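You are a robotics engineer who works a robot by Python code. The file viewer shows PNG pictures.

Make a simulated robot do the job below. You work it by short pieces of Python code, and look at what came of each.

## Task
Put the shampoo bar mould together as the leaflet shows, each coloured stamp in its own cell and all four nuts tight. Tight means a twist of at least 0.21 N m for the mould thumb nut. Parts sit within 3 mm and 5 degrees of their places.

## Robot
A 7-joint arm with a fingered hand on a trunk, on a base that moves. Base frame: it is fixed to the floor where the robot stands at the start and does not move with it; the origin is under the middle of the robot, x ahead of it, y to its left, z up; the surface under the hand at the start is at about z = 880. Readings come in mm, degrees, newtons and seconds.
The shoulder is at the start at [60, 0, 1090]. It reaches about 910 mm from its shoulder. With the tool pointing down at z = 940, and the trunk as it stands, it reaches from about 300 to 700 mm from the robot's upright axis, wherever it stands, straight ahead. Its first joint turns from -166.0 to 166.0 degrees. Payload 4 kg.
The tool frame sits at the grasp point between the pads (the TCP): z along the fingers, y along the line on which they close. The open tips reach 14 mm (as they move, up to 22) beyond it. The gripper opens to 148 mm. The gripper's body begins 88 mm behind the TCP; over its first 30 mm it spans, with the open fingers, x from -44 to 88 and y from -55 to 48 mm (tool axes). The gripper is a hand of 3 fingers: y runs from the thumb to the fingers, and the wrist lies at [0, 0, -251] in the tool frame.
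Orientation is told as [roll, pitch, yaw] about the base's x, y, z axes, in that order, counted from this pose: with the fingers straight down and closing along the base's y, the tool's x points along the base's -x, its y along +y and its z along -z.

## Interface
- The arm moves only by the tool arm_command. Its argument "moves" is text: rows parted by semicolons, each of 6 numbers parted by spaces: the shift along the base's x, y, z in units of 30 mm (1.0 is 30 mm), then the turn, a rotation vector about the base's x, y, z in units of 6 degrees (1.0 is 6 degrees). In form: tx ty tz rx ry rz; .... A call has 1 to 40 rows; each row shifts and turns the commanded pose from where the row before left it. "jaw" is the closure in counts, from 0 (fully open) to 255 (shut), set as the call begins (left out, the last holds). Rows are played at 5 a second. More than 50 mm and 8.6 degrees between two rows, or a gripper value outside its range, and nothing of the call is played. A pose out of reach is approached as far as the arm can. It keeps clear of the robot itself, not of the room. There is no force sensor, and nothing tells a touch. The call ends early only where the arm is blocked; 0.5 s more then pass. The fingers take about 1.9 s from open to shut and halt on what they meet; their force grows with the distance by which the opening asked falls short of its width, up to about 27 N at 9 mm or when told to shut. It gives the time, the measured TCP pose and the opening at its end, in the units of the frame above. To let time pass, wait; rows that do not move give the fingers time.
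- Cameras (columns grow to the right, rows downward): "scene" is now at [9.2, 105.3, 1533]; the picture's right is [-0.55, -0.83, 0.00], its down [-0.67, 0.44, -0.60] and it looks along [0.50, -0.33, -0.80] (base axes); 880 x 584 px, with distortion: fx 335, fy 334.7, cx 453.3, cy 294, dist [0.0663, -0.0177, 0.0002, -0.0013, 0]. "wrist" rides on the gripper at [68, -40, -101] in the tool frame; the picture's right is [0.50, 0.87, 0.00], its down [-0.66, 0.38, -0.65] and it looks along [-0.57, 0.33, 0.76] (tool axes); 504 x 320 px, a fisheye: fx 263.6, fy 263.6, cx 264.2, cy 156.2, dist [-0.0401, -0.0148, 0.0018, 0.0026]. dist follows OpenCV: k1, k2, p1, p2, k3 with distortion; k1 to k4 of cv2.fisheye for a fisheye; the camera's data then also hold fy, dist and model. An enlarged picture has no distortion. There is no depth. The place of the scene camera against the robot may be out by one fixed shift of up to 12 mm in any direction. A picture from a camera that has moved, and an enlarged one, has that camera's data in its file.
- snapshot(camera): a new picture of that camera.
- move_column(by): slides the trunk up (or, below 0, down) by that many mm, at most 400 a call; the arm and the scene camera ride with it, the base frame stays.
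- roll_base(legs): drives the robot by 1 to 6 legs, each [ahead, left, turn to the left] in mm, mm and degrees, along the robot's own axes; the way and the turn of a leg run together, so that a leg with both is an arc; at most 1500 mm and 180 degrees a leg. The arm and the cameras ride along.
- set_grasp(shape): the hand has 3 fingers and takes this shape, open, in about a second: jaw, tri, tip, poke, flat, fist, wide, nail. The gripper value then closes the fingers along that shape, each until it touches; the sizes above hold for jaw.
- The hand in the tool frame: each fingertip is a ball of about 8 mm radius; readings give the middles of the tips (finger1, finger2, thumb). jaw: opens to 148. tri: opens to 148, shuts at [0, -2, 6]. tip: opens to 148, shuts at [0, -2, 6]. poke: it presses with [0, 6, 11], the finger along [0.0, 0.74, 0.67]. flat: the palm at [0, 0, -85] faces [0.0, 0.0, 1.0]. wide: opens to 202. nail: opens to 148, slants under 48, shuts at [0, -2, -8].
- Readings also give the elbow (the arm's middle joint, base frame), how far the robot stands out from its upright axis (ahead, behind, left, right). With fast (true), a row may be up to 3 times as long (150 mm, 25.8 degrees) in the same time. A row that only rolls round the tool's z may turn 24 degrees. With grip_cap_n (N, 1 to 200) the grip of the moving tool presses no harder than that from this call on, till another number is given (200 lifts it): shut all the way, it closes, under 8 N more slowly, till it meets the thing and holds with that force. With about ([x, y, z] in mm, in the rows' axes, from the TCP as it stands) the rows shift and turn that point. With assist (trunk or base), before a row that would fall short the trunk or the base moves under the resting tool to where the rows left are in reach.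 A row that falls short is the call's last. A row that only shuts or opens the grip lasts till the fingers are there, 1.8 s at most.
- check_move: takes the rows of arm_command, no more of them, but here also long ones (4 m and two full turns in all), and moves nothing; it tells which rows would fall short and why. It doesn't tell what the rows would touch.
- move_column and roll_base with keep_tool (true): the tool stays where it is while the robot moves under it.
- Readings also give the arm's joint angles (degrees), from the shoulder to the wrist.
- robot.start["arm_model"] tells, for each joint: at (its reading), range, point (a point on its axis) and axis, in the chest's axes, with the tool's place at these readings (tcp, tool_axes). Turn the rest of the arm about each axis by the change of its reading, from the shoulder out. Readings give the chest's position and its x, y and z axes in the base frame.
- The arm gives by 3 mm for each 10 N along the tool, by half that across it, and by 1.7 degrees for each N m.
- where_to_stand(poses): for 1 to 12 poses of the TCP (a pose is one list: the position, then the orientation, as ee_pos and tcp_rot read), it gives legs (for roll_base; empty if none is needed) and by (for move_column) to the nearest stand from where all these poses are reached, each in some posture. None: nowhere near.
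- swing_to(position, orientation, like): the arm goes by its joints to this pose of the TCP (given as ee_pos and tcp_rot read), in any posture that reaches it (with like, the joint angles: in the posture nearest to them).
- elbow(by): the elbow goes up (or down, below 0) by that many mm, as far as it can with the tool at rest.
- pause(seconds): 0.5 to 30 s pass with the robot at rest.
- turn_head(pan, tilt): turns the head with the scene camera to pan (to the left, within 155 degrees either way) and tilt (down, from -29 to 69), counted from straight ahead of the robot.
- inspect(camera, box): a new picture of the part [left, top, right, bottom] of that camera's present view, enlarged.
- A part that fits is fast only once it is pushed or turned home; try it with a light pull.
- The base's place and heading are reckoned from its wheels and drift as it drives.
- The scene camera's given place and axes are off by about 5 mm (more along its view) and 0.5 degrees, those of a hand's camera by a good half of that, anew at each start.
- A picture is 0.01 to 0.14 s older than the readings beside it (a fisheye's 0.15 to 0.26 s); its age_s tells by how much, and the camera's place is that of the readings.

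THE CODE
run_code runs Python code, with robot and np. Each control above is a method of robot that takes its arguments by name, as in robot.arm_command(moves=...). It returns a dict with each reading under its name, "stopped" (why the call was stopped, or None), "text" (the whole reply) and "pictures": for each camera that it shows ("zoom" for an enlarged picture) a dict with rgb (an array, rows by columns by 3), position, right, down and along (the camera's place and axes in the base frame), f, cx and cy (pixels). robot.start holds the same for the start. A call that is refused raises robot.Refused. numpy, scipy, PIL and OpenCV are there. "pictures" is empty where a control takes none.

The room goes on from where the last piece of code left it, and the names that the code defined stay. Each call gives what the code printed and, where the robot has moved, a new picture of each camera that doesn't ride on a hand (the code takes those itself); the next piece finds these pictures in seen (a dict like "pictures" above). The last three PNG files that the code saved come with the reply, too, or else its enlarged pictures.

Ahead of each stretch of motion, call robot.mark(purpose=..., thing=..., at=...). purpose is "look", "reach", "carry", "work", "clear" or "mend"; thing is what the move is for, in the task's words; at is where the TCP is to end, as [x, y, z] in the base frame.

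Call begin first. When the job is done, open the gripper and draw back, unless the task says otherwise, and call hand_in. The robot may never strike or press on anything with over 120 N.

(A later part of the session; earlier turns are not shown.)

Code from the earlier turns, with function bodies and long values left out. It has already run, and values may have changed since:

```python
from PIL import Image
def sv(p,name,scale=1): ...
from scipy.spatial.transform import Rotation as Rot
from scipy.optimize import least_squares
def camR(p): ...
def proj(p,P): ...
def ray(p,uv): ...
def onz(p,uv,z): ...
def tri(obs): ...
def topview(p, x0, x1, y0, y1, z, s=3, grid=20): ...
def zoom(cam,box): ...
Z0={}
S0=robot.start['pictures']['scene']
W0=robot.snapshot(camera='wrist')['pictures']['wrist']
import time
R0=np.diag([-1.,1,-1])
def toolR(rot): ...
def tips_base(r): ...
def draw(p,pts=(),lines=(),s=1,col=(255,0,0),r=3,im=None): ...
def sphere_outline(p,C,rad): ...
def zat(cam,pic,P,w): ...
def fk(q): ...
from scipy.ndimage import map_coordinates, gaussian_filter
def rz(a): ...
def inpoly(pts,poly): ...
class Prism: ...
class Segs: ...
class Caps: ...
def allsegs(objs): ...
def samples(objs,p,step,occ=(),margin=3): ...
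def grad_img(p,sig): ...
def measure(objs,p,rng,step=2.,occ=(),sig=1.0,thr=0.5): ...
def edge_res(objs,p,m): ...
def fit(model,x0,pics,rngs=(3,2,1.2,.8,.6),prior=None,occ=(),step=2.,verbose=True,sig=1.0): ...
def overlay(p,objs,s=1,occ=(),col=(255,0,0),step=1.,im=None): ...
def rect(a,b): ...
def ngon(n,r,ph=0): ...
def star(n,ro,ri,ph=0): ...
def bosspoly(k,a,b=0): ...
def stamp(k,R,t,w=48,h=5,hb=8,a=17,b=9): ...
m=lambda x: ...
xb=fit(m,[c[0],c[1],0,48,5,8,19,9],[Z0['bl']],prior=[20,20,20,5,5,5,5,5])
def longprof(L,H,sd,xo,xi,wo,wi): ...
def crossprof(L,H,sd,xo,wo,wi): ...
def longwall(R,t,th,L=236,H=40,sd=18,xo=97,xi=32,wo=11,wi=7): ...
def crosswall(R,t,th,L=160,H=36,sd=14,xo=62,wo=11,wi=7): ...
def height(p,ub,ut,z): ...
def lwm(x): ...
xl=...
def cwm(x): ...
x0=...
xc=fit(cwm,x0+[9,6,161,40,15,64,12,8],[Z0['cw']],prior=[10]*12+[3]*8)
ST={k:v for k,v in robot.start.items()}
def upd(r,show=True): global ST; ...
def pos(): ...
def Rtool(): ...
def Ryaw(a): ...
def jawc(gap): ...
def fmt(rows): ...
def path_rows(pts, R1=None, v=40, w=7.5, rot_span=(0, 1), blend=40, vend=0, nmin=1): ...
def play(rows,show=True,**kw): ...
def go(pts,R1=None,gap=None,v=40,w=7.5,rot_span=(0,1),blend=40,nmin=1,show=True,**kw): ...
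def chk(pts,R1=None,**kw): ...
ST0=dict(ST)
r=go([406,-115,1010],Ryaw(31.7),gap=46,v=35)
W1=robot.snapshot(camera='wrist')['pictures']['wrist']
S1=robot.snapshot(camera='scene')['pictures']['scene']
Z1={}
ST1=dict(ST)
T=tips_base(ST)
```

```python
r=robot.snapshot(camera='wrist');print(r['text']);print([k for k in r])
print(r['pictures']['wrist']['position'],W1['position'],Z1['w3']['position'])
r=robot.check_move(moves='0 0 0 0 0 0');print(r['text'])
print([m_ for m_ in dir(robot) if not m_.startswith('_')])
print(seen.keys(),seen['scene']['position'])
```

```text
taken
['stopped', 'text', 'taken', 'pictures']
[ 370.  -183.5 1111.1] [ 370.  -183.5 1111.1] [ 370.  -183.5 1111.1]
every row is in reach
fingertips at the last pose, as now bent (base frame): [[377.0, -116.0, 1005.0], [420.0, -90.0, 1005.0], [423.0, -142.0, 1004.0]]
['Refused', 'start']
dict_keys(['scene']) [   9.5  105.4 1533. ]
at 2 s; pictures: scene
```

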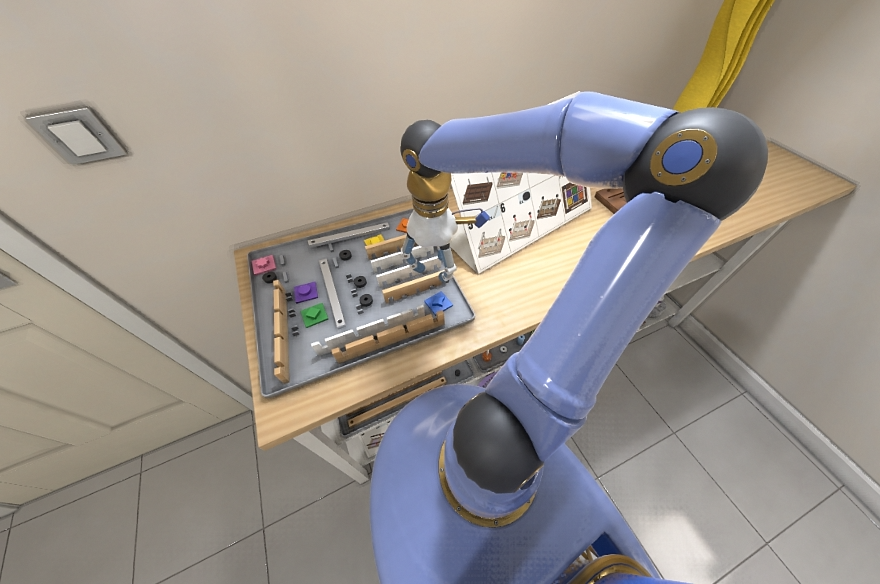

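```python
tl=np.radians(40.83);er=np.array([np.cos(np.radians(30)),-.5,0])
RM=np.array([[.5,np.cos(np.radians(30)),0],-er*np.cos(tl)-np.array([0,0,np.sin(tl)]),-er*np.sin(tl)+np.array([0,0,np.cos(tl)])]);TM=np.array([68.4,-39.5,-101.])
def toolof(p):   # tool pose that goes with a raw wrist picture
    p=p.get('raw',p);R=camR(p).T@RM;U,_,V=np.linalg.svd(R);R=U@V;return R,p['position']-R@TM
def corr(p,d,dp=None):
    q=dict(p);q['raw']=p.get('raw',p);p=q['raw'];C=camR(p);U,_,V=np.linalg.svd(C);C=U@V
    P=p['position']+C.T@d[:3];C=Rot.from_rotvec(np.radians(d[3:6])).as_matrix()@C
    if dp is not None:
        t=toolof(p)[1];Q=Rot.from_rotvec(np.radians(dp[3:6])).as_matrix();P=t+Q@(P-t)+dp[:3];C=C@Q.T
    q['position']=P;q['right'],q['down'],q['along']=C;return q
def toolc(p,dp):
    R,t=toolof(p);return Rot.from_rotvec(np.radians(dp[3:6])).as_matrix()@R,t+dp[:3]
h2=lambda u,v:((u+.5)/2-.5,(v+.5)/2-.5)
# (picture, kind, pixel); kind: 's' scene, 0/1 wrist pose
PT=[[(Z0['bl'],'s',(418,470)),(Z1['w1'],1,h2(584,531)),(Z0['w1'],0,(231,226))],
[(Z0['bl'],'s',(668,325)),(Z1['w1'],1,h2(451,246)),(Z0['w1'],0,(146,180))],
[(Z0['bl'],'s',(253,268)),(Z1['w1'],1,h2(331,673)),(Z0['w1'],0,(190,306))],
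[(Z0['bl'],'s',(501,129)),(Z1['w1'],1,h2(176,424)),(Z0['w1'],0,(106,264))],
[(Z0['t1'],'s',(718,490)),(Z1['w3'],1,h2(613,677)),(W0,0,h2(622,281))],
[(Z0['t1'],'s',(614,114)),(Z1['w3'],1,h2(90,788)),(W0,0,h2(504,381))],
[(Z0['t2'],'s',(175,371)),(Z1['w3'],1,h2(250,618))],
[(Z0['t2'],'s',(205,467)),(Z0['w1'],0,(298,494))],
[(Z0['yo'],'s',(356,188)),(W0,0,h2(346,345))],
[(Z0['yo'],'s',(636,158)),(W0,0,h2(313,311)),(W1,1,h2(127,268))],
[(Z0['pg'],'s',(375,126)),(Z1['w3'],1,h2(339,845))]]
FA=np.radians([30,150,-90])
# pins: (picture, kind, pose, finger, joint 0 middle / 1 distal, pixel)
PIN=[(Z0['h'],'s',0,1,0,(198,68)),(Z0['h'],'s',0,1,1,(174,153)),(Z0['h'],'s',0,2,0,(655,57)),(Z0['h'],'s',0,2,1,(678,131)),
(W0,0,0,2,0,h2(211,257)),(W0,0,0,2,1,h2(229,152)),(W0,0,0,0,0,h2(870,259)),(W0,0,0,0,1,h2(840,153)),
(W1,1,1,2,0,h2(261,260)),(W1,1,1,0,0,h2(793,264)),(Z1['w3'],1,1,2,1,h2(167,214)),(Z1['w3'],1,1,0,1,h2(831,181)),
(Z1['f'],'s',1,1,0,(120,248)),(Z1['f'],'s',1,1,1,(197,355)),(Z1['f'],'s',1,0,0,(540,398)),(Z1['f'],'s',1,0,1,(514,469))]
WP=[W0,W1];STS=[ST0,ST1]
def camof(x,p,k): return corr(p,x[0:6]) if k=='s' else corr(p,x[6:12],x[12+6*k:18+6*k])
def pinres(x,xf):
    # xf: half widths(2), L2, L3, then per pose per finger (r_mid,z_mid,r_dis,z_dis)
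    r=[];J=xf[4:].reshape(2,3,2,2)
    for p,k,i,f_,j,uv in PIN:
        c=camof(x,p,k);R,t=toolc(WP[i],x[12+6*i:18+6*i]);e=np.array([np.cos(FA[f_]),np.sin(FA[f_]),0]);l=R@np.array([-e[1],e[0],0])
        X=t+R@(e*J[i,f_,j,0]+[0,0,J[i,f_,j,1]]);X=X+l*np.sign(l@(c['position']-X))*xf[j]
        r+=list((proj(c,X)[0]-uv)/p['f']*np.linalg.norm(X-c['position'])/.25)
    for i in range(2):
        for f_ in range(3):
            tp=np.array(STS[i]['fingertips'][f_]);tp=np.array([np.hypot(tp[0],tp[1]),tp[2]])
            r+=[(np.linalg.norm(J[i,f_,0]-J[i,f_,1])-xf[2])/.1,(np.linalg.norm(J[i,f_,1]-tp)-xf[3])/.3]
        r+=list((J[i,0]-J[i,1]).ravel()/.3)+list((J[i,0]-J[i,2]).ravel()/(.3 if i==0 else 2))
    # open: the end link stands straight
    r+=[(J[0,f_,1,0]-82)/1.5 for f_ in range(3)]
    return np.array(r)
PRI=np.array([8,8,10,.5,.5,.5, 3,3,3,.3,.3,.3]+[.5,.5,.5,.08,.08,.08]*2)
def f1(y):
    x=y[:24];r=list(x/PRI)
    for o in PT:
        X,_=tri([(camof(x,p,k),uv) for p,k,uv in o])
        for p,k,uv in o:
            c=camof(x,p,k);r+=list((proj(c,X)[0]-uv)/(1.5 if k=='s' else .7))
    return np.r_[r,pinres(x,y[24:])]
xf0=np.r_[10,9,30,18,np.tile([72,-40,82,-12],3),np.tile([62,-35,45,-8],3)]
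sol=least_squares(f1,np.r_[np.zeros(24),xf0],loss='soft_l1');y1=sol.x
print('scene',y1[:6],'wrist',y1[6:12],'\nnoise',y1[12:24],'\nfinger',y1[24:28],'\n',y1[28:].reshape(6,4));print(sol.fun[24:])
print('sd',np.sqrt(np.diag(np.linalg.inv(sol.jac.T@sol.jac)))[:12])
for o in PT: print(tri([(camof(y1,p,k),uv) for p,k,uv in o]))
```

```text
scene [ 5.19  6.05  0.51  0.19  0.21 -0.09] wrist [-1.65  1.73 -5.34  0.02 -0.11 -0.03] 
noise [ 0.25  0.02  0.11  0.   -0.09  0.04 -0.22 -0.02 -0.09 -0.01  0.05 -0.04] 
finger [ 7.41  5.76 35.88 17.36] 
 [[ 67.49 -44.72  80.58 -11.29]
 [ 67.54 -44.8   80.51 -11.34]
 [ 66.42 -44.24  80.65 -11.33]
 [ 54.9  -39.44  42.22  -5.87]
 [ 54.77 -39.62  42.66  -5.86]
 [ 58.24 -39.48  38.59  -9.43]]
[-0.08  0.4   0.31  0.49 -0.55 -0.06 -1.63  1.22  2.25  3.02 -3.25 -1.32 -0.07 -1.23 -0.57 -1.55  1.34  0.2   0.05 -0.64 -0.56 -1.61  1.08  0.43  2.3   3.27
  2.37 -1.45 -0.89  2.07  0.94 -0.54 -2.28 -0.56  0.98  0.03  0.09  0.16 -0.21  0.23  0.13  0.15 -0.06  0.3  -0.56 -1.3   0.1  -0.26  1.23  0.5  -2.15  0.64
  3.34  0.79 -0.03 -0.07  0.03 -0.04  0.06  0.28 -0.19 -0.33  0.63 -3.97 -0.4   1.55  0.04  0.6  -2.15 -0.01 -3.17 -0.85  0.25  0.65  0.91 -0.43 -0.15  2.1
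 -0.29  0.01  1.01 -1.02 -0.61 -0.05  4.01  0.87  0.01  0.32 -0.12 -0.79  0.15  0.27  0.01 -0.53 -0.24 -0.35 -0.17  0.27  0.23  0.16  3.57 -1.61 -0.25  0.11
  0.05  0.01 -0.22  0.1   0.24  0.47  0.45  0.58 -1.47 -0.03 -1.67  0.02  1.82  1.78 -0.95 -0.99 -0.9 ]
sd [1.97 1.99 3.66 0.18 0.18 0.15 0.51 0.86 1.43 0.15 0.16 0.13]
(array([373.08, -88.76, 887.3 ]), [0.09669641963201038, 0.1302306460032205, 0.1940843825628073])
(array([ 374.56, -136.23,  887.27]), [0.49010501859693867, 0.7163347663751894, 1.152781145450353])
(array([421.32, -87.06, 887.35]), [0.2993685298398672, 0.3936864865550315, 0.5092673865906586])
(array([ 422.8 , -135.39,  887.4 ]), [0.15856166909194935, 0.3385505130951975, 0.40676371224301117])
(array([470.65,  97.78, 891.41]), [2.0441639917982144, 1.2280203729831072, 3.2284515560349796])
(array([657.35,  65.37, 892.97]), [0.6112912708723275, 1.115759103012538, 1.6416791680071312])
(array([551.48,  14.81, 896.79]), [0.12477375548133952, 0.1247737554813616])
(array([495.41,  25.83, 895.15]), [0.1331567540553412, 0.1331567540551491])
(array([ 702.13, -124.04,  890.47]), [0.46446984191354174, 0.46446984191345114])
(array([ 664.11, -177.16,  900.57]), [0.4364127028773075, 3.60241372425389, 3.6736602450867135])
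(array([595.97, 132.63, 898.16]), [0.022587193702594554, 0.02258719370241328])
at 2 s; pictures: none, as the robot has not moved
```

```python
def fingers_occ(R,t,tips,rad=12.5):
    o=[]
    for i,tp in enumerate(tips):
        tp=np.array(tp,float);r=np.hypot(tp[0],tp[1]);e=np.array([np.cos(FA[i]),np.sin(FA[i]),0]);z=np.array([0,0,1.])
        rm=np.interp(r,[8,29,82],[47,56,68]);rd=np.interp(r,[8,29,82],[24,42,81]);zd=np.interp(r,[8,29,82],[-4,-6,-11]);zm=np.interp(r,[8,29,82],[-35,-39.5,-45])
        P=[e*36+z*-92,e*rm+z*zm,e*rd+z*zd,tp]
        for a,b,rr in zip(P[:-1],P[1:],(rad+2,rad,rad)): o.append(Caps(t+R@a,t+R@b,rr))
    o.append(Caps(t+R@[0,0,-135],t+R@[0,0,-250],56))
    return o
def bundle(model,x0,obs,extra,rngs=(2.5,1.5,1,.7,.5),step=3.,wt=3.,sig=1.0):
    # obs: list of (camera function of x, occluders, model index)
    x=np.array(x0,float)
    for rg in rngs:
        M=model(x);ms=[measure(M,cf(x),rg,step,occ,sig) for cf,occ in obs]
        def f(d):
            M=Segs(allsegs(model(x+d)));r=np.concatenate([edge_res([M],cf(x+d),m_) for (cf,occ),m_ in zip(obs,ms)]);s=max(.12,rg/5)
            return np.r_[np.sign(r)*s*np.sqrt(np.log1p((r/s)**2))*wt,extra(x+d)]
        sol=least_squares(f,np.zeros(len(x)),max_nfev=12);x=x+sol.x
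    M=model(x);print([(len(m_[0]),round(float(np.median(abs(edge_res(M,cf(x),m_)))),2)) for (cf,occ),m_ in zip(obs,ms) if len(m_[0])])
    return x,np.sqrt(np.diag(np.linalg.pinv(sol.jac.T@sol.jac)))
def pinres(x,xf):
    r=[];J=xf[8:].reshape(2,3,2,2)
    for p,k,i,f_,j,uv in PIN:
        c=camof(x,p,k);R,t=toolc(WP[i],x[12+6*i:18+6*i]);e=np.array([np.cos(FA[f_]),np.sin(FA[f_]),0]);l=R@np.array([-e[1],e[0],0])
        X=t+R@(e*J[i,f_,j,0]+[0,0,J[i,f_,j,1]]);X=X+l*np.sign(l@(c['position']-X))*xf[j+4*(f_==2)]
        r+=list((proj(c,X)[0]-uv)/p['f']*np.linalg.norm(X-c['position'])/.3)
    for i in range(2):
        for f_ in range(3):
            tp=np.array(STS[i]['fingertips'][f_]);tp=np.array([np.hypot(tp[0],tp[1]),tp[2]]);o=4*(f_==2)
            r+=[(np.linalg.norm(J[i,f_,0]-J[i,f_,1])-xf[2+o])/.1,(np.linalg.norm(J[i,f_,1]-tp)-xf[3+o])/.4]
        r+=list((J[i,0]-J[i,1]).ravel()/.3)
    r+=list((xf[:4]-xf[4:8])/[2,1,5,3])
    return np.array(r)
for p_ in [Z0[k] for k in ('bl','lw','lw2','cw','w1','w2','w3','w4')]+[Z1[k] for k in ('w1','w2','w3','w4')]: grad_img(p_,1.0)
def traymodel(x):
    z=x[24];b=x[25:33];l=x[33:51];c=x[51:71];o=stamp('blue',rz(b[2]),[b[0],b[1],z],*b[3:])
    for i in range(3): o+=longwall(rz(l[3*i+2]),[l[3*i],l[3*i+1],z],l[10] if i==1 else l[9],*l[11:])
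    for i in range(4): o+=crosswall(rz(c[3*i+2]),[c[3*i],c[3*i+1],z],c[12] if i in(0,3) else c[13],*c[14:])
    return o
def remap_xy(p,xy,z0,z1): return onz(camof(y1,p,'s'),proj(p,[*xy,z0]),z1)[0,:2]
b_=xb.copy();b_[:2]=remap_xy(S0,b_[:2],890,887.5);b_[4]=6.5;l_=xl.copy();c_=xc.copy()
for i in range(3): l_[3*i:3*i+2]=remap_xy(S0,l_[3*i:3*i+2],915,913)
for i in range(4): c_[3*i:3*i+2]=remap_xy(S0,c_[3*i:3*i+2],915,913)
X0=np.r_[y1[:24],881,b_,l_,c_,y1[24:28],y1[24:]]
oc=[fingers_occ(*toolof(WP[i]),STS[i]['fingertips'],14) for i in range(2)]
obs=[((lambda x,p=Z0[k]:camof(x,p,'s')),oc[0]) for k in ('bl','lw','lw2','cw')]+[((lambda x,p=Z0[k]:camof(x,p,0)),oc[0]) for k in ('w1','w2','w3')]+[((lambda x,p=Z1[k]:camof(x,p,1)),oc[1]) for k in ('w1','w2','w3','w4')]
t0=time.time()
X1,sd=bundle(traymodel,X0,obs,lambda x:np.r_[x[:24]/PRI,(x[24:71]-X0[24:71])/10,pinres(x,x[71:])])
print(time.time()-t0);print('scene',X1[:6],'wrist',X1[6:12],'\nnoise',X1[12:24],'\nz',X1[24],'blue',X1[25:33],'\nlong',X1[33:51],'\ncross',X1[51:71],'\nfinger',X1[71:79],'\n',X1[79:].reshape(6,4),'\nsd',sd[:12],sd[24:28]);print(pinres(X1,X1[71:]))
overlay(camof(X1,Z1['w1'],1),traymodel(X1),2,oc[1]).save('a.png');overlay(camof(X1,Z1['w2'],1),traymodel(X1),2,oc[1]).save('b.png');overlay(camof(X1,Z0['w3'],0),traymodel(X1),2,oc[0]).save('c.png')
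```

```text
[(333, 0.09), (990, 0.08), (627, 0.07), (1058, 0.08), (1154, 0.09), (1154, 0.08), (1057, 0.12), (307, 0.11), (471, 0.14), (708, 0.16), (677, 0.18)]
81.10128593444824
scene [ 4.68  6.7  -3.63  0.26  0.16 -0.05] wrist [-2.11  0.65 -5.85  0.1  -0.37 -0.52] 
noise [ 0.67 -0.15  0.06 -0.09  0.09  0.1  -0.61  0.12 -0.05  0.16  0.03 -0.11] 
z 881.1534949799685 blue [ 396.67 -110.96    1.68   48.76    5.59    8.41   16.96    8.81] 
long [367.02  23.36  80.   404.03  51.32  80.02 514.69 209.31 -15.3   10.19   6.34 237.52  44.86  23.06  98.61  32.16  11.15   7.1 ] 
cross [ 456.62  -88.36   79.99  506.21  -97.02   79.97  555.69 -105.71   79.96  605.01 -114.35   80.     10.29    6.45  161.09   39.48   17.38   66.41   11.02
    7.07] 
finger [ 8.06  6.54 35.65 17.91  8.17  7.81 33.93 18.49] 
 [[ 68.29 -45.26  80.85 -11.88]
 [ 68.04 -45.16  80.7  -11.83]
 [ 66.83 -43.36  80.07 -12.17]
 [ 55.52 -39.09  43.07  -5.69]
 [ 55.48 -39.15  43.59  -5.57]
 [ 58.91 -38.25  39.07 -10.69]] 
sd [1.22 0.8  2.15 0.03 0.1  0.13 0.29 0.76 1.01 0.06 0.11 0.12] [1.31 0.42 0.42 0.17]
[-1.   -0.03 -0.14 -0.88  0.58 -0.65  0.6   1.78  0.84  1.28 -1.17  1.16 -1.04 -0.34 -0.5   0.61  1.14 -0.85 -0.16  0.81 -0.57  0.41  1.1  -1.99 -0.36 -0.48
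  2.02  0.05  0.12  0.39 -0.21 -0.51  0.14  0.26  0.07 -0.57 -0.39 -0.87  0.85 -0.32  0.49 -0.16  0.01  0.12 -0.2   0.16  0.39  0.9   0.13  0.2  -1.74 -0.41
 -0.05 -1.28  0.34 -0.19]
at 2 s; pictures: a.png, b.png, c.png
```

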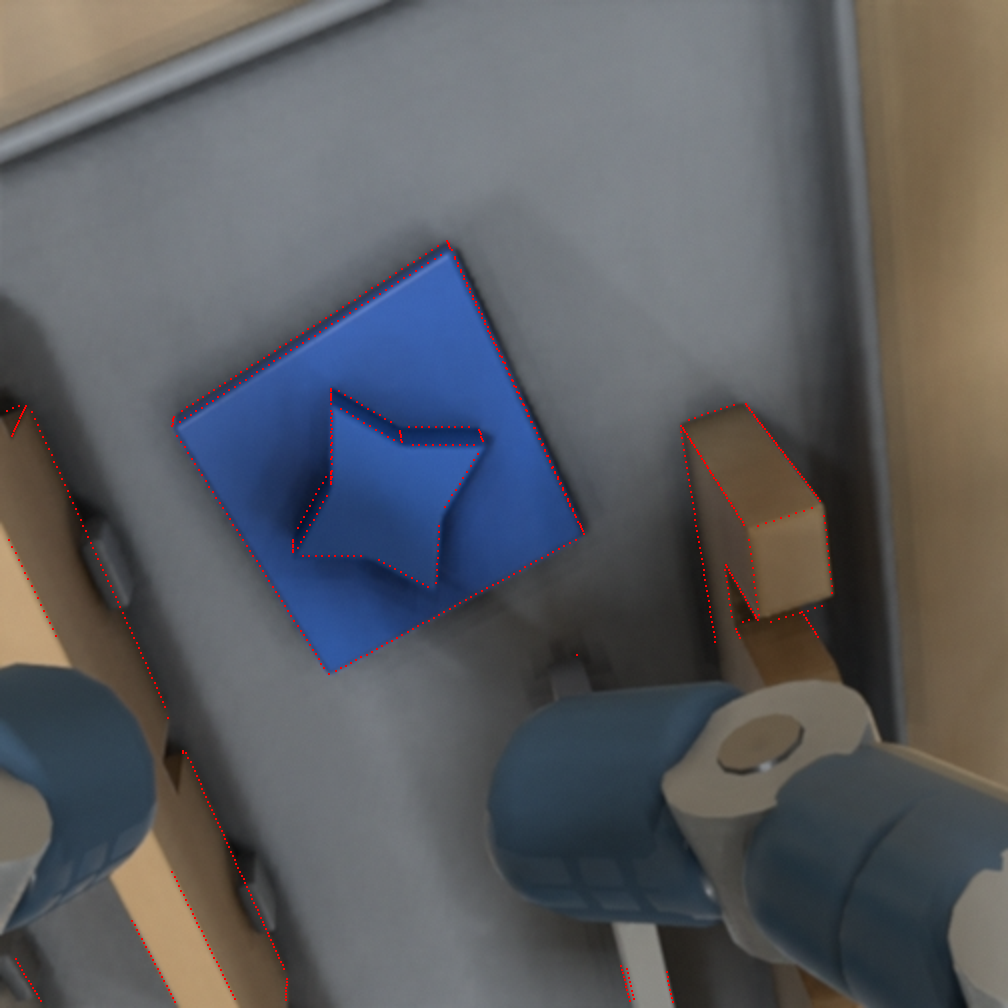

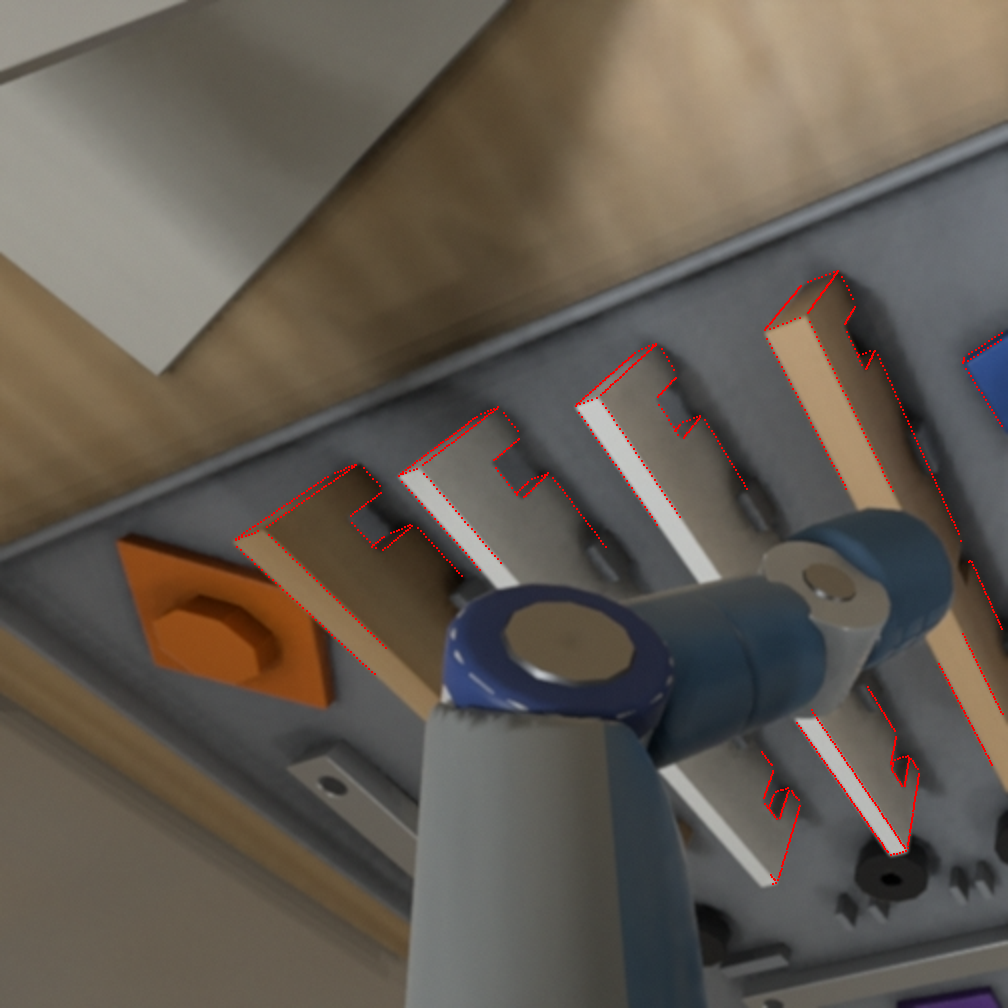

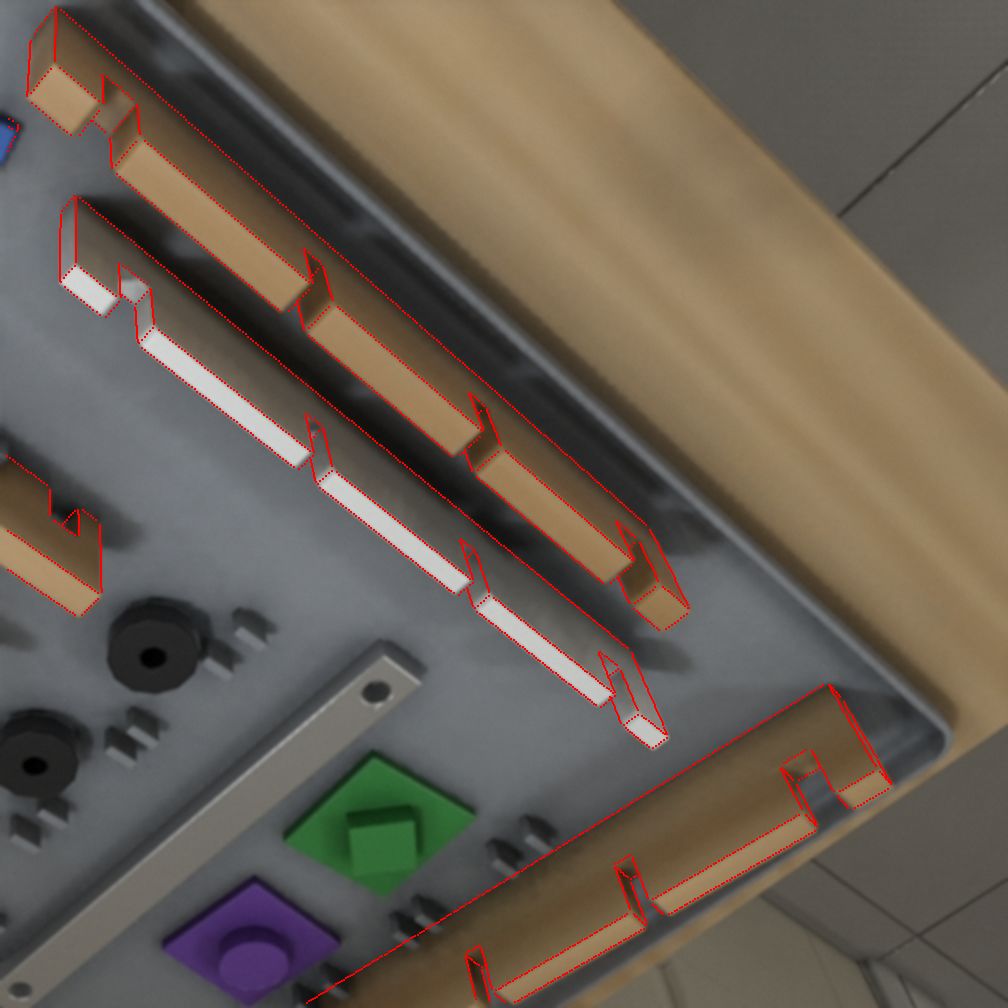

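```python
def _segs(s):
    a=s.poly;b=np.roll(a,-1,0);n=len(a);o=[]
    A0=np.c_[a,np.full(n,s.z0)];A1=np.c_[a,np.full(n,s.z1)];B0=np.c_[b,np.full(n,s.z0)];B1=np.c_[b,np.full(n,s.z1)]
    if s.top:o.append(np.stack([A1,B1],1))
    if s.bottom:o.append(np.stack([A0,B0],1))
    if s.vert:o.append(np.stack([A0,A1],1))
    return np.concatenate(o)@s.R.T+s.t if o else np.zeros((0,2,3))
Prism.segs=_segs
def grad_img(p,sig):
    p=p.get('raw',p);key=('h',sig)
    if key not in p:
        im=p['rgb'].astype(np.float32)
        p[key]=np.stack([gaussian_filter(im[...,c],sig) for c in range(3)])
    return p[key]
CS=X1[:6].copy();CW=X1[6:12].copy()
EST=None
def pos(): return np.array(ST['ee_pos'],float) if EST is None else EST[1].copy()
def Rtool(): return toolR(ST['tcp_rot']) if EST is None else EST[0].copy()
def upd(r,show=True):
    global ST,EST,WS,SS
    ST={**ST,**{k:v for k,v in r.items() if k not in('pictures',)}}
    WS=robot.snapshot(camera='wrist')['pictures']['wrist'];SS=robot.snapshot(camera='scene')['pictures']['scene'];EST=toolof(WS)
    if show: print('t',r.get('t'),'pos',ST['ee_pos'],'cam',EST[1],'rot',ST['tcp_rot'],Rot.from_matrix(EST[0]@R0).as_euler('xyz',degrees=True),'gap',ST['finger_gap'],'tips',ST['fingertips'],'\n q',ST['joint angles'],'base',ST['robot x, y, heading'],'chest',ST['chest position'],'stop',r.get('stopped'))
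    return r
def wz(P,w=130):
    u,v=proj(corr(WS,CW),P)[0];u=np.clip(u,w/2,504-w/2);v=np.clip(v,w/2,320-w/2)
    return corr(zoom('wrist',[u-w/2,v-w/2,u+w/2,v+w/2]),CW)
def sz(P,w=100):
    u,v=proj(corr(SS,CS),P)[0];h=w*580/880;u=np.clip(u,w/2,880-w/2);v=np.clip(v,h/2,584-h/2)
    return corr(zoom('scene',[u-w/2,v-h/2,u+w/2,v+h/2]),CS)
def focc(rad=12.5): return fingers_occ(Rtool(),pos(),ST['fingertips'],rad)
EST=toolc(W1,X1[18:24])
g=np.array([396.7,-111.0,903.0])
r=go([g+[0,0,45],g],Ryaw(31.7),v=18,rot_span=(0,.5))
Z2={'w':wz(g-[0,0,12],190),'s':sz(g,70),'w2':wz([500,-97,900],190)};W2=WS;S2=SS;ST2=dict(ST)
T=pos()+np.array(ST['fingertips'])@Rtool().T
draw(Z2['w'],T,[sphere_outline(Z2['w'],c,8) for c in T],s=2,im=overlay(Z2['w'],traymodel(X1),2,focc())).save('a.png')
draw(Z2['s'],T,[sphere_outline(Z2['s'],c,8) for c in T],im=overlay(Z2['s'],traymodel(X1),1,focc())).save('b.png')
sv(zoom('scene',[440,85,610,280]),'c.png')
```

```text
t 4.5 pos [395.6, -111.3, 901.8] cam [ 395.29 -111.34  902.91] rot [0.0, 0.2, 32.1] [ 0.03  0.1  32.09] gap 46.0 tips [[28.1, 15.1, 5.5], [-26.7, 15.5, 6.5], [0.0, -30.9, 6.3]] 
 q [-102.4, -43.9, -105.8, 126.9, -55.3, 54.5, -91.0] base [0.9, 2.8, -0.1] chest [0.6, -0.8, 1088.9] stop None
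at 4 s; pictures: scene, a.png, b.png, c.png
```

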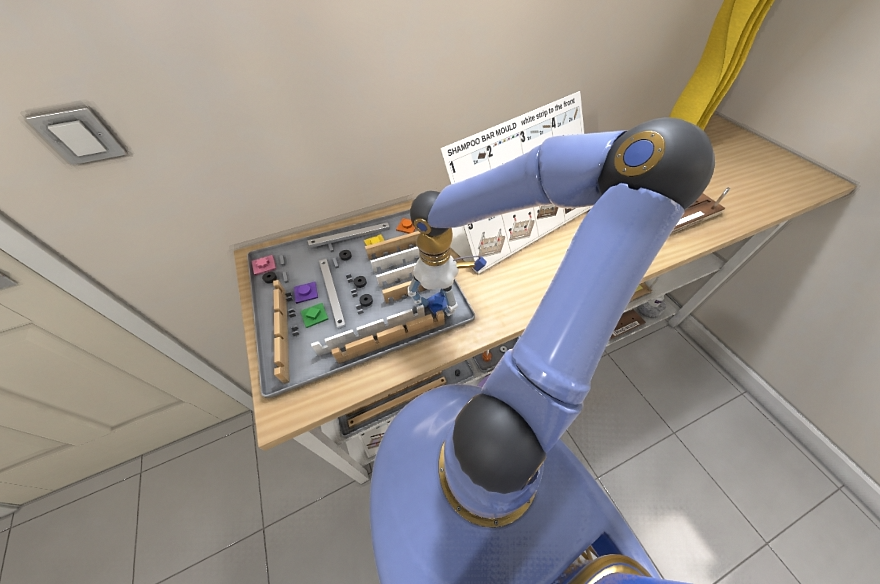

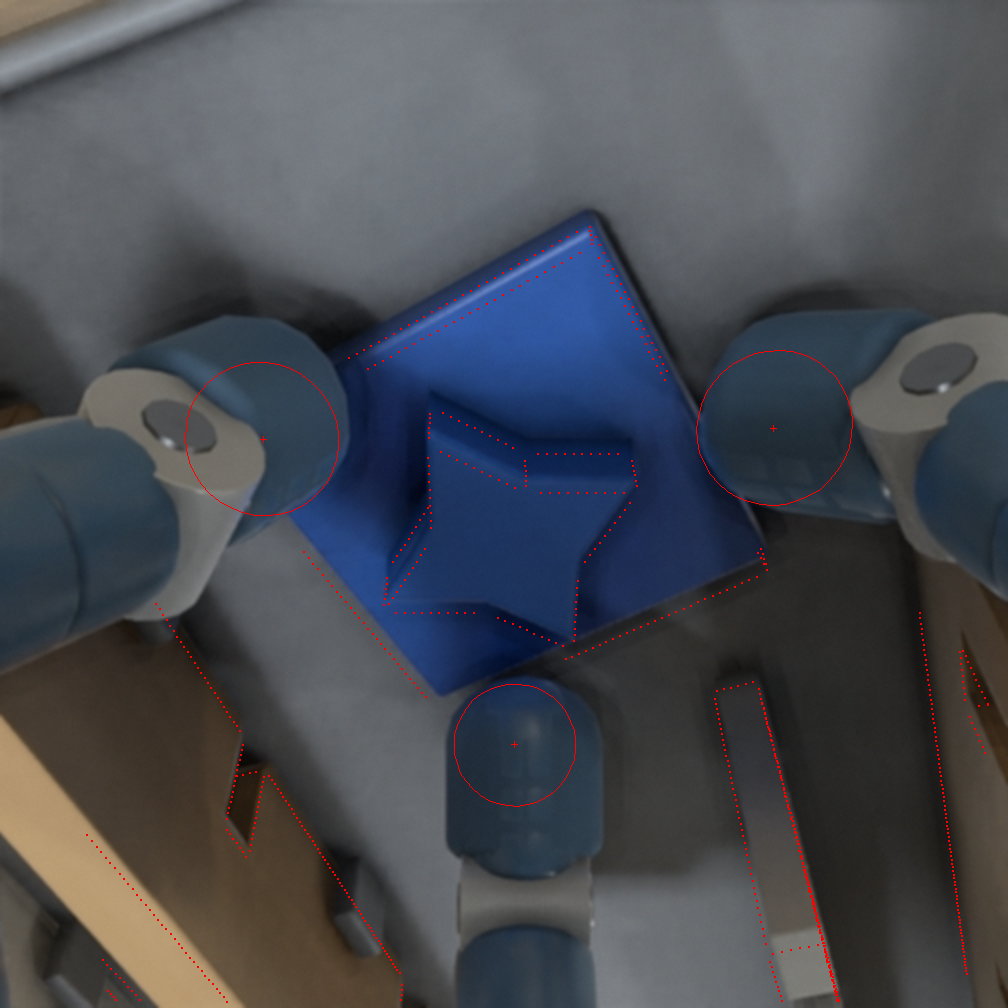

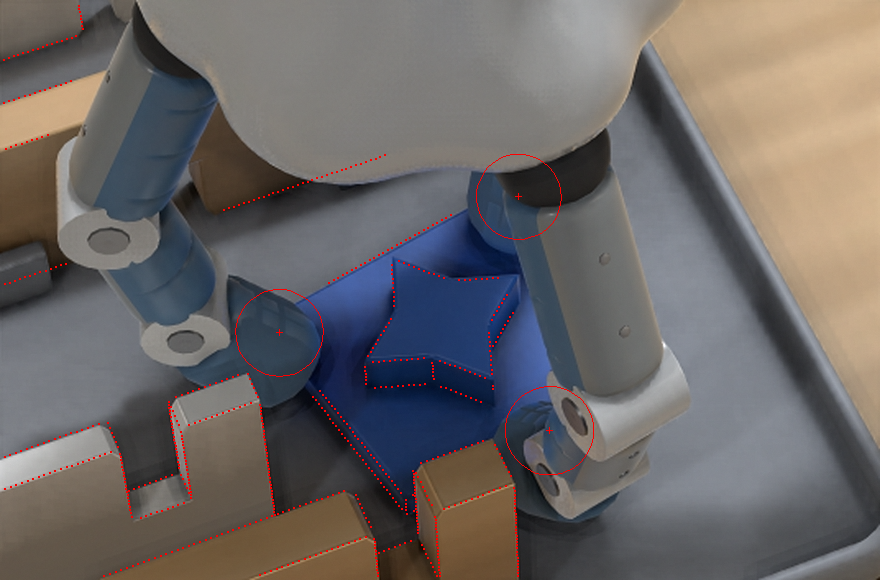

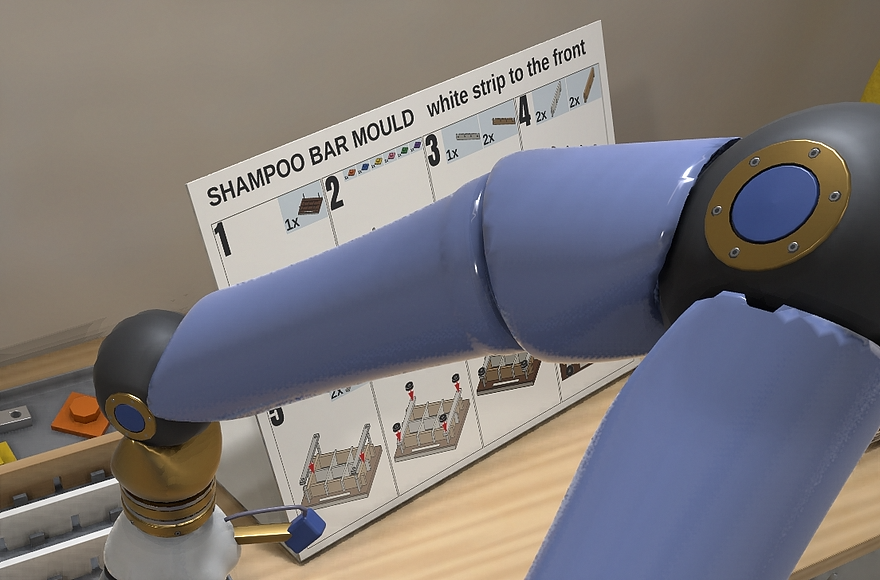

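```python
Z2['w3']=corr(zoom('wrist',[90,80,230,180]),CW);Z2['w4']=corr(zoom('wrist',[300,70,440,170]),CW)
Z2['leaf']=zoom('scene',[470,120,560,165])
im=Image.new('RGB',(2016,1008));im.paste(Image.fromarray(Z2['w3']['rgb']).resize((1008,1008),Image.BICUBIC),(0,0));im.paste(Image.fromarray(Z2['w4']['rgb']).resize((1008,1008),Image.BICUBIC),(1008,0));im.save('a.png')
sv(Z2['leaf'],'b.png')
```

```text
at 4 s; pictures: b.png
```

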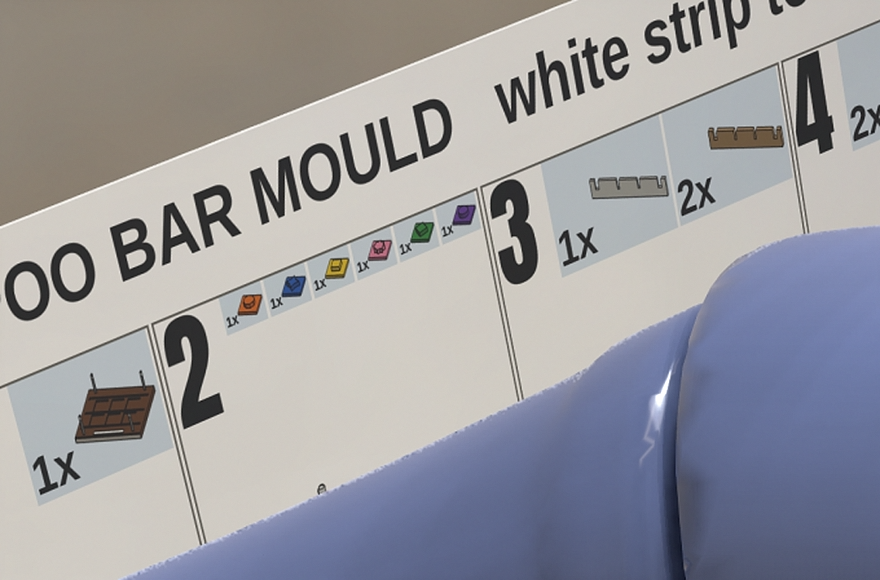

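View /workdir/runs/start0/a.png

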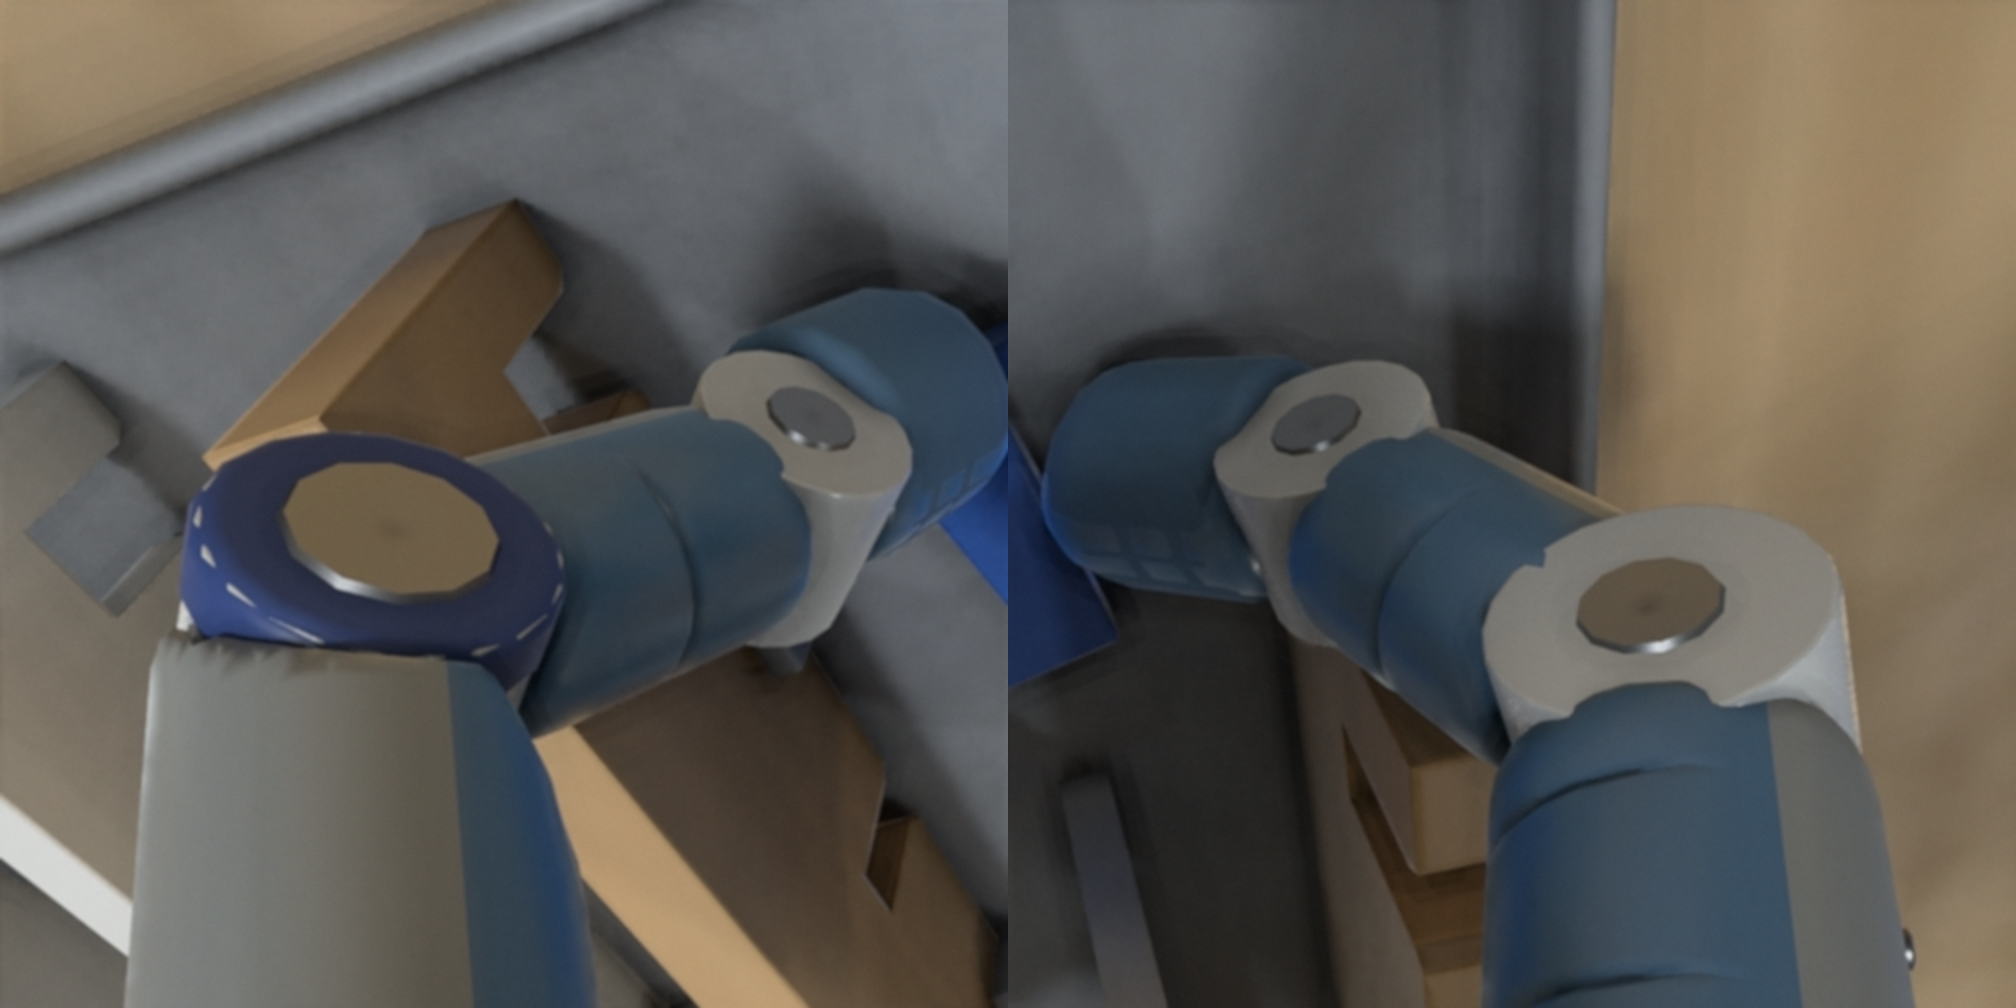

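```python
PIN2=PIN+[(Z2['s'],'s',2,1,0,(109,240)),(Z2['s'],'s',2,1,1,(186,341)),(Z2['s'],'s',2,0,0,(574,414)),(Z2['s'],'s',2,0,1,(547,479)),
(Z2['w3'],2,2,2,0,h2(391,528)),(Z2['w3'],2,2,2,1,h2(814,414)),(Z2['w4'],2,2,0,1,h2(1314-1008,421)),(Z2['w4'],2,2,0,0,h2(1650-1008,605))]
WP=[W0,W1,W2];STS=[ST0,ST1,ST2];NP=3
def pinres(x,xf):
    r=[];J=xf[8:].reshape(NP,3,2,2);TC=[toolc(WP[i],x[12+6*i:18+6*i]) for i in range(NP)]
    for p,k,i,f_,j,uv in PIN2:
        c=camof(x,p,k);R,t=TC[i];e=np.array([np.cos(FA[f_]),np.sin(FA[f_]),0]);l=R@np.array([-e[1],e[0],0])
        X=t+R@(e*J[i,f_,j,0]+[0,0,J[i,f_,j,1]]);X=X+l*np.sign(l@(c['position']-X))*xf[j+4*(f_==2)]
        r+=list((proj(c,X)[0]-uv)/p['f']*np.linalg.norm(X-c['position'])/.3)
    for i in range(NP):
        for f_ in range(3):
            tp=np.array(STS[i]['fingertips'][f_]);tp=np.array([np.hypot(tp[0],tp[1]),tp[2]]);o=4*(f_==2)
            r+=[(np.linalg.norm(J[i,f_,0]-J[i,f_,1])-xf[2+o])/.1,(np.linalg.norm(J[i,f_,1]-tp)-xf[3+o])/(.4 if i!=1 else 2)]
        r+=list((J[i,0]-J[i,1]).ravel()/.3)
    r+=list((xf[:4]-xf[4:8])/[2,.3,5,3])
    return np.array(r)
def traymodel(x,o_=30):
    z=x[o_];b=x[o_+1:o_+9];l=x[o_+9:o_+27];c=x[o_+27:o_+47];o=stamp('blue',rz(b[2]),[b[0],b[1],z],*b[3:])
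    for i in range(3): o+=longwall(rz(l[3*i+2]),[l[3*i],l[3*i+1],z],l[10] if i==1 else l[9],*l[11:])
    for i in range(4): o+=crosswall(rz(c[3*i+2]),[c[3*i],c[3*i+1],z],c[12] if i in(0,3) else c[13],*c[14:])
    return o
PRI=np.array([8,8,10,.5,.5,.5, 3,3,4,.3,.3,.3]+[.5,.5,.5,.08,.08,.08]*NP)
X0=np.r_[X1[:24],np.zeros(6),X1[24:],X1[-12:]]
oc=[fingers_occ(*toolof(WP[i]),STS[i]['fingertips'],14) for i in range(NP)]
obs=[((lambda x,p=Z0[k]:camof(x,p,'s')),oc[0]) for k in ('bl','lw','lw2','cw')]+[((lambda x,p=Z0[k]:camof(x,p,0)),oc[0]) for k in ('w1','w2','w3')]+[((lambda x,p=Z1[k]:camof(x,p,1)),oc[1]) for k in ('w1','w2','w3','w4')]+[((lambda x,p=Z2[k]:camof(x,p,2)),oc[2]) for k in ('w','w2','w3')]
t0=time.time()
X2,sd=bundle(traymodel,X0,obs,lambda x:np.r_[x[:30]/PRI,(x[30:77]-X0[30:77])/10,pinres(x,x[77:])],rngs=(3,2,1,.6))
def rep(X): print('scene',X[:6],'wrist',X[6:12],'\nnoise',X[12:30],'\nz',X[30],'blue',X[31:39],'\nlong',X[39:57],'\ncross',X[57:77],'\nfinger',X[77:85],'\n',X[85:].reshape(-1,4),'\nsd',sd[:12],sd[30:34]);print(pinres(X,X[77:]))
print(time.time()-t0);rep(X2)
R_,t_=toolc(W2,X2[24:30]);T=t_+np.array(ST['fingertips'])@R_.T;print(t_,T)
c=camof(X2,Z2['w'],2);draw(c,T,[sphere_outline(c,k,8) for k in T],s=2,im=overlay(c,traymodel(X2),2,oc[2])).save('a.png')
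c=camof(X2,Z2['s'],'s');draw(c,T,[sphere_outline(c,k,8) for k in T],im=overlay(c,traymodel(X2),1,oc[2])).save('b.png')
```

```text
[(338, 0.07), (988, 0.07), (630, 0.07), (1057, 0.07), (1141, 0.08), (1148, 0.07), (1054, 0.13), (304, 0.1), (449, 0.11), (724, 0.16), (704, 0.17), (257, 0.09), (326, 0.12), (66, 0.07)]
61.25525665283203
scene [ 4.2   6.25 -3.95  0.25  0.07 -0.1 ] wrist [-3.07  1.07 -6.13  0.01 -0.29 -0.56] 
noise [ 0.67 -0.06  0.2  -0.05  0.09  0.1  -0.98 -0.63 -0.47  0.23  0.07 -0.09  0.33  0.72  0.28 -0.1  -0.1  -0.  ] 
z 880.5281500888673 blue [ 397.23 -112.16    1.6    48.78    5.55    9.05   17.02    8.91] 
long [367.71  22.49  79.94 404.85  50.44  79.95 515.83 208.46 -15.39  10.13   6.19 237.96  45.    23.09  98.78  32.21  11.13   7.15] 
cross [ 457.35  -89.58   79.93  506.99  -98.34   79.91  556.51 -107.12   79.9   605.9  -115.87   79.94   10.23    6.33  161.34   39.56   17.4    66.54   11.06
    7.07] 
finger [ 8.55  7.22 35.62 18.89  7.85  7.27 34.58 18.49] 
 [[ 67.28 -46.13  79.79 -12.77]
 [ 67.1  -46.21  79.7  -12.89]
 [ 67.58 -43.81  81.24 -12.1 ]
 [ 55.09 -40.11  42.57  -6.78]
 [ 55.37 -40.45  43.41  -6.92]
 [ 59.92 -39.24  40.   -10.96]
 [ 57.1  -39.73  46.69  -5.64]
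 [ 56.64 -39.28  46.17  -5.21]
 [ 59.69 -38.85  40.7   -9.9 ]] 
sd [1.07 0.79 1.8  0.02 0.09 0.11 0.23 0.79 0.99 0.05 0.09 0.1 ] [1.24 0.33 0.33 0.15]
[-0.82  0.47 -0.39  0.31  0.46 -1.56  0.7   1.48  1.44  1.06 -0.91  0.43 -0.41  0.53 -0.05  0.82  0.38 -0.29  2.22  1.27 -0.33  0.33  3.16 -1.94  0.66  0.36
  3.13  1.43 -0.93  0.26 -2.16 -0.47 -1.61 -1.87 -1.35 -1.88  0.53 -0.31  1.78 -0.64  0.92 -0.92 -0.46  0.45 -1.5  -0.19 -2.25 -1.81  0.05  0.25  0.02 -0.15
 -0.55 -1.22  0.59  0.27  0.3   0.39 -0.13 -0.35 -0.28 -0.13  0.13  0.51 -0.93  1.12 -2.81  0.48  0.26 -0.95  0.08  0.96  0.41  1.1   1.54 -1.52  1.7  -1.41
  0.35 -0.19  0.21  0.13]
[ 395.62 -110.62  903.19] [[ 363.79 -112.77  897.69]
 [ 410.    -83.32  896.63]
 [ 412.03 -136.81  896.95]]
at 4 s; pictures: a.png, b.png
```

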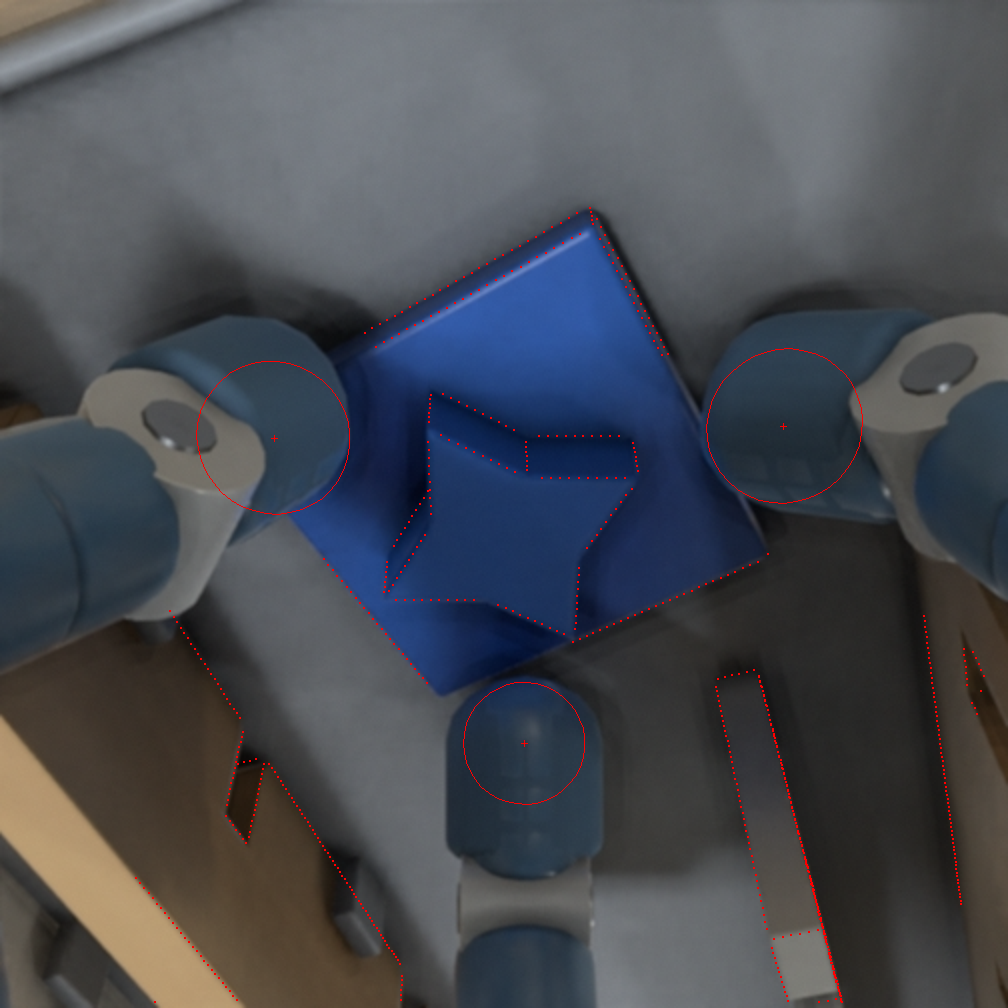

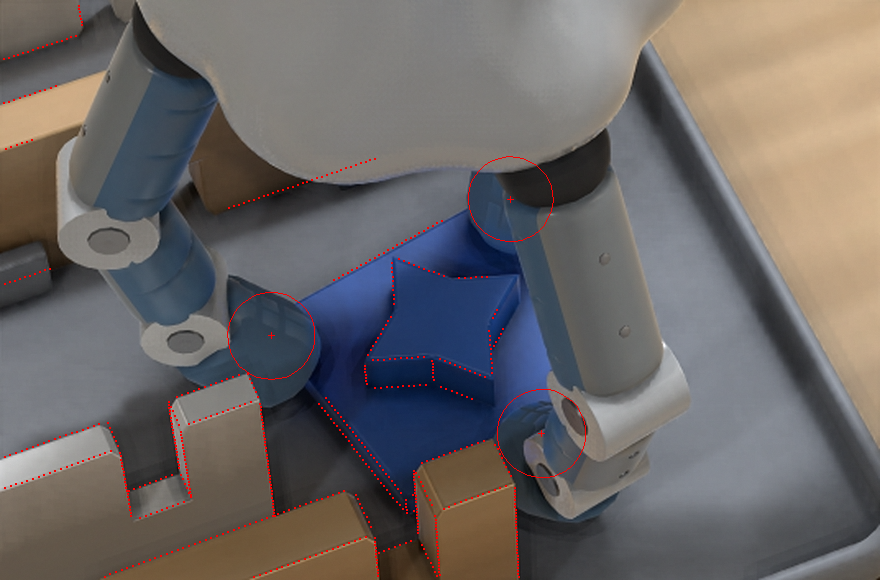

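```python
J=X2[85:].reshape(3,3,2,2)
def fdraw(p,k,i,s=1):
    c=camof(X2,p,k);R_,t_=toolc(WP[i],X2[12+6*i:18+6*i]);T=t_+np.array(STS[i]['fingertips'])@R_.T;L=[];P=[]
    for f_ in range(3):
        e=np.array([np.cos(FA[f_]),np.sin(FA[f_]),0]);q=[t_+R_@(e*J[i,f_,j,0]+[0,0,J[i,f_,j,1]]) for j in range(2)]+[T[f_]];L+=[np.array(q),sphere_outline(c,T[f_],8),sphere_outline(c,q[1],8)];P+=q
    return draw(c,P,L,s=s)
fdraw(Z0['h'],'s',0,2).crop((200,100,1600,1160)).save('a.png');fdraw(Z2['s'],'s',2,1.5).save('b.png');fdraw(Z2['w4'],2,2,2).save('c.png')
```

```text
at 4 s; pictures: a.png, b.png, c.png
```

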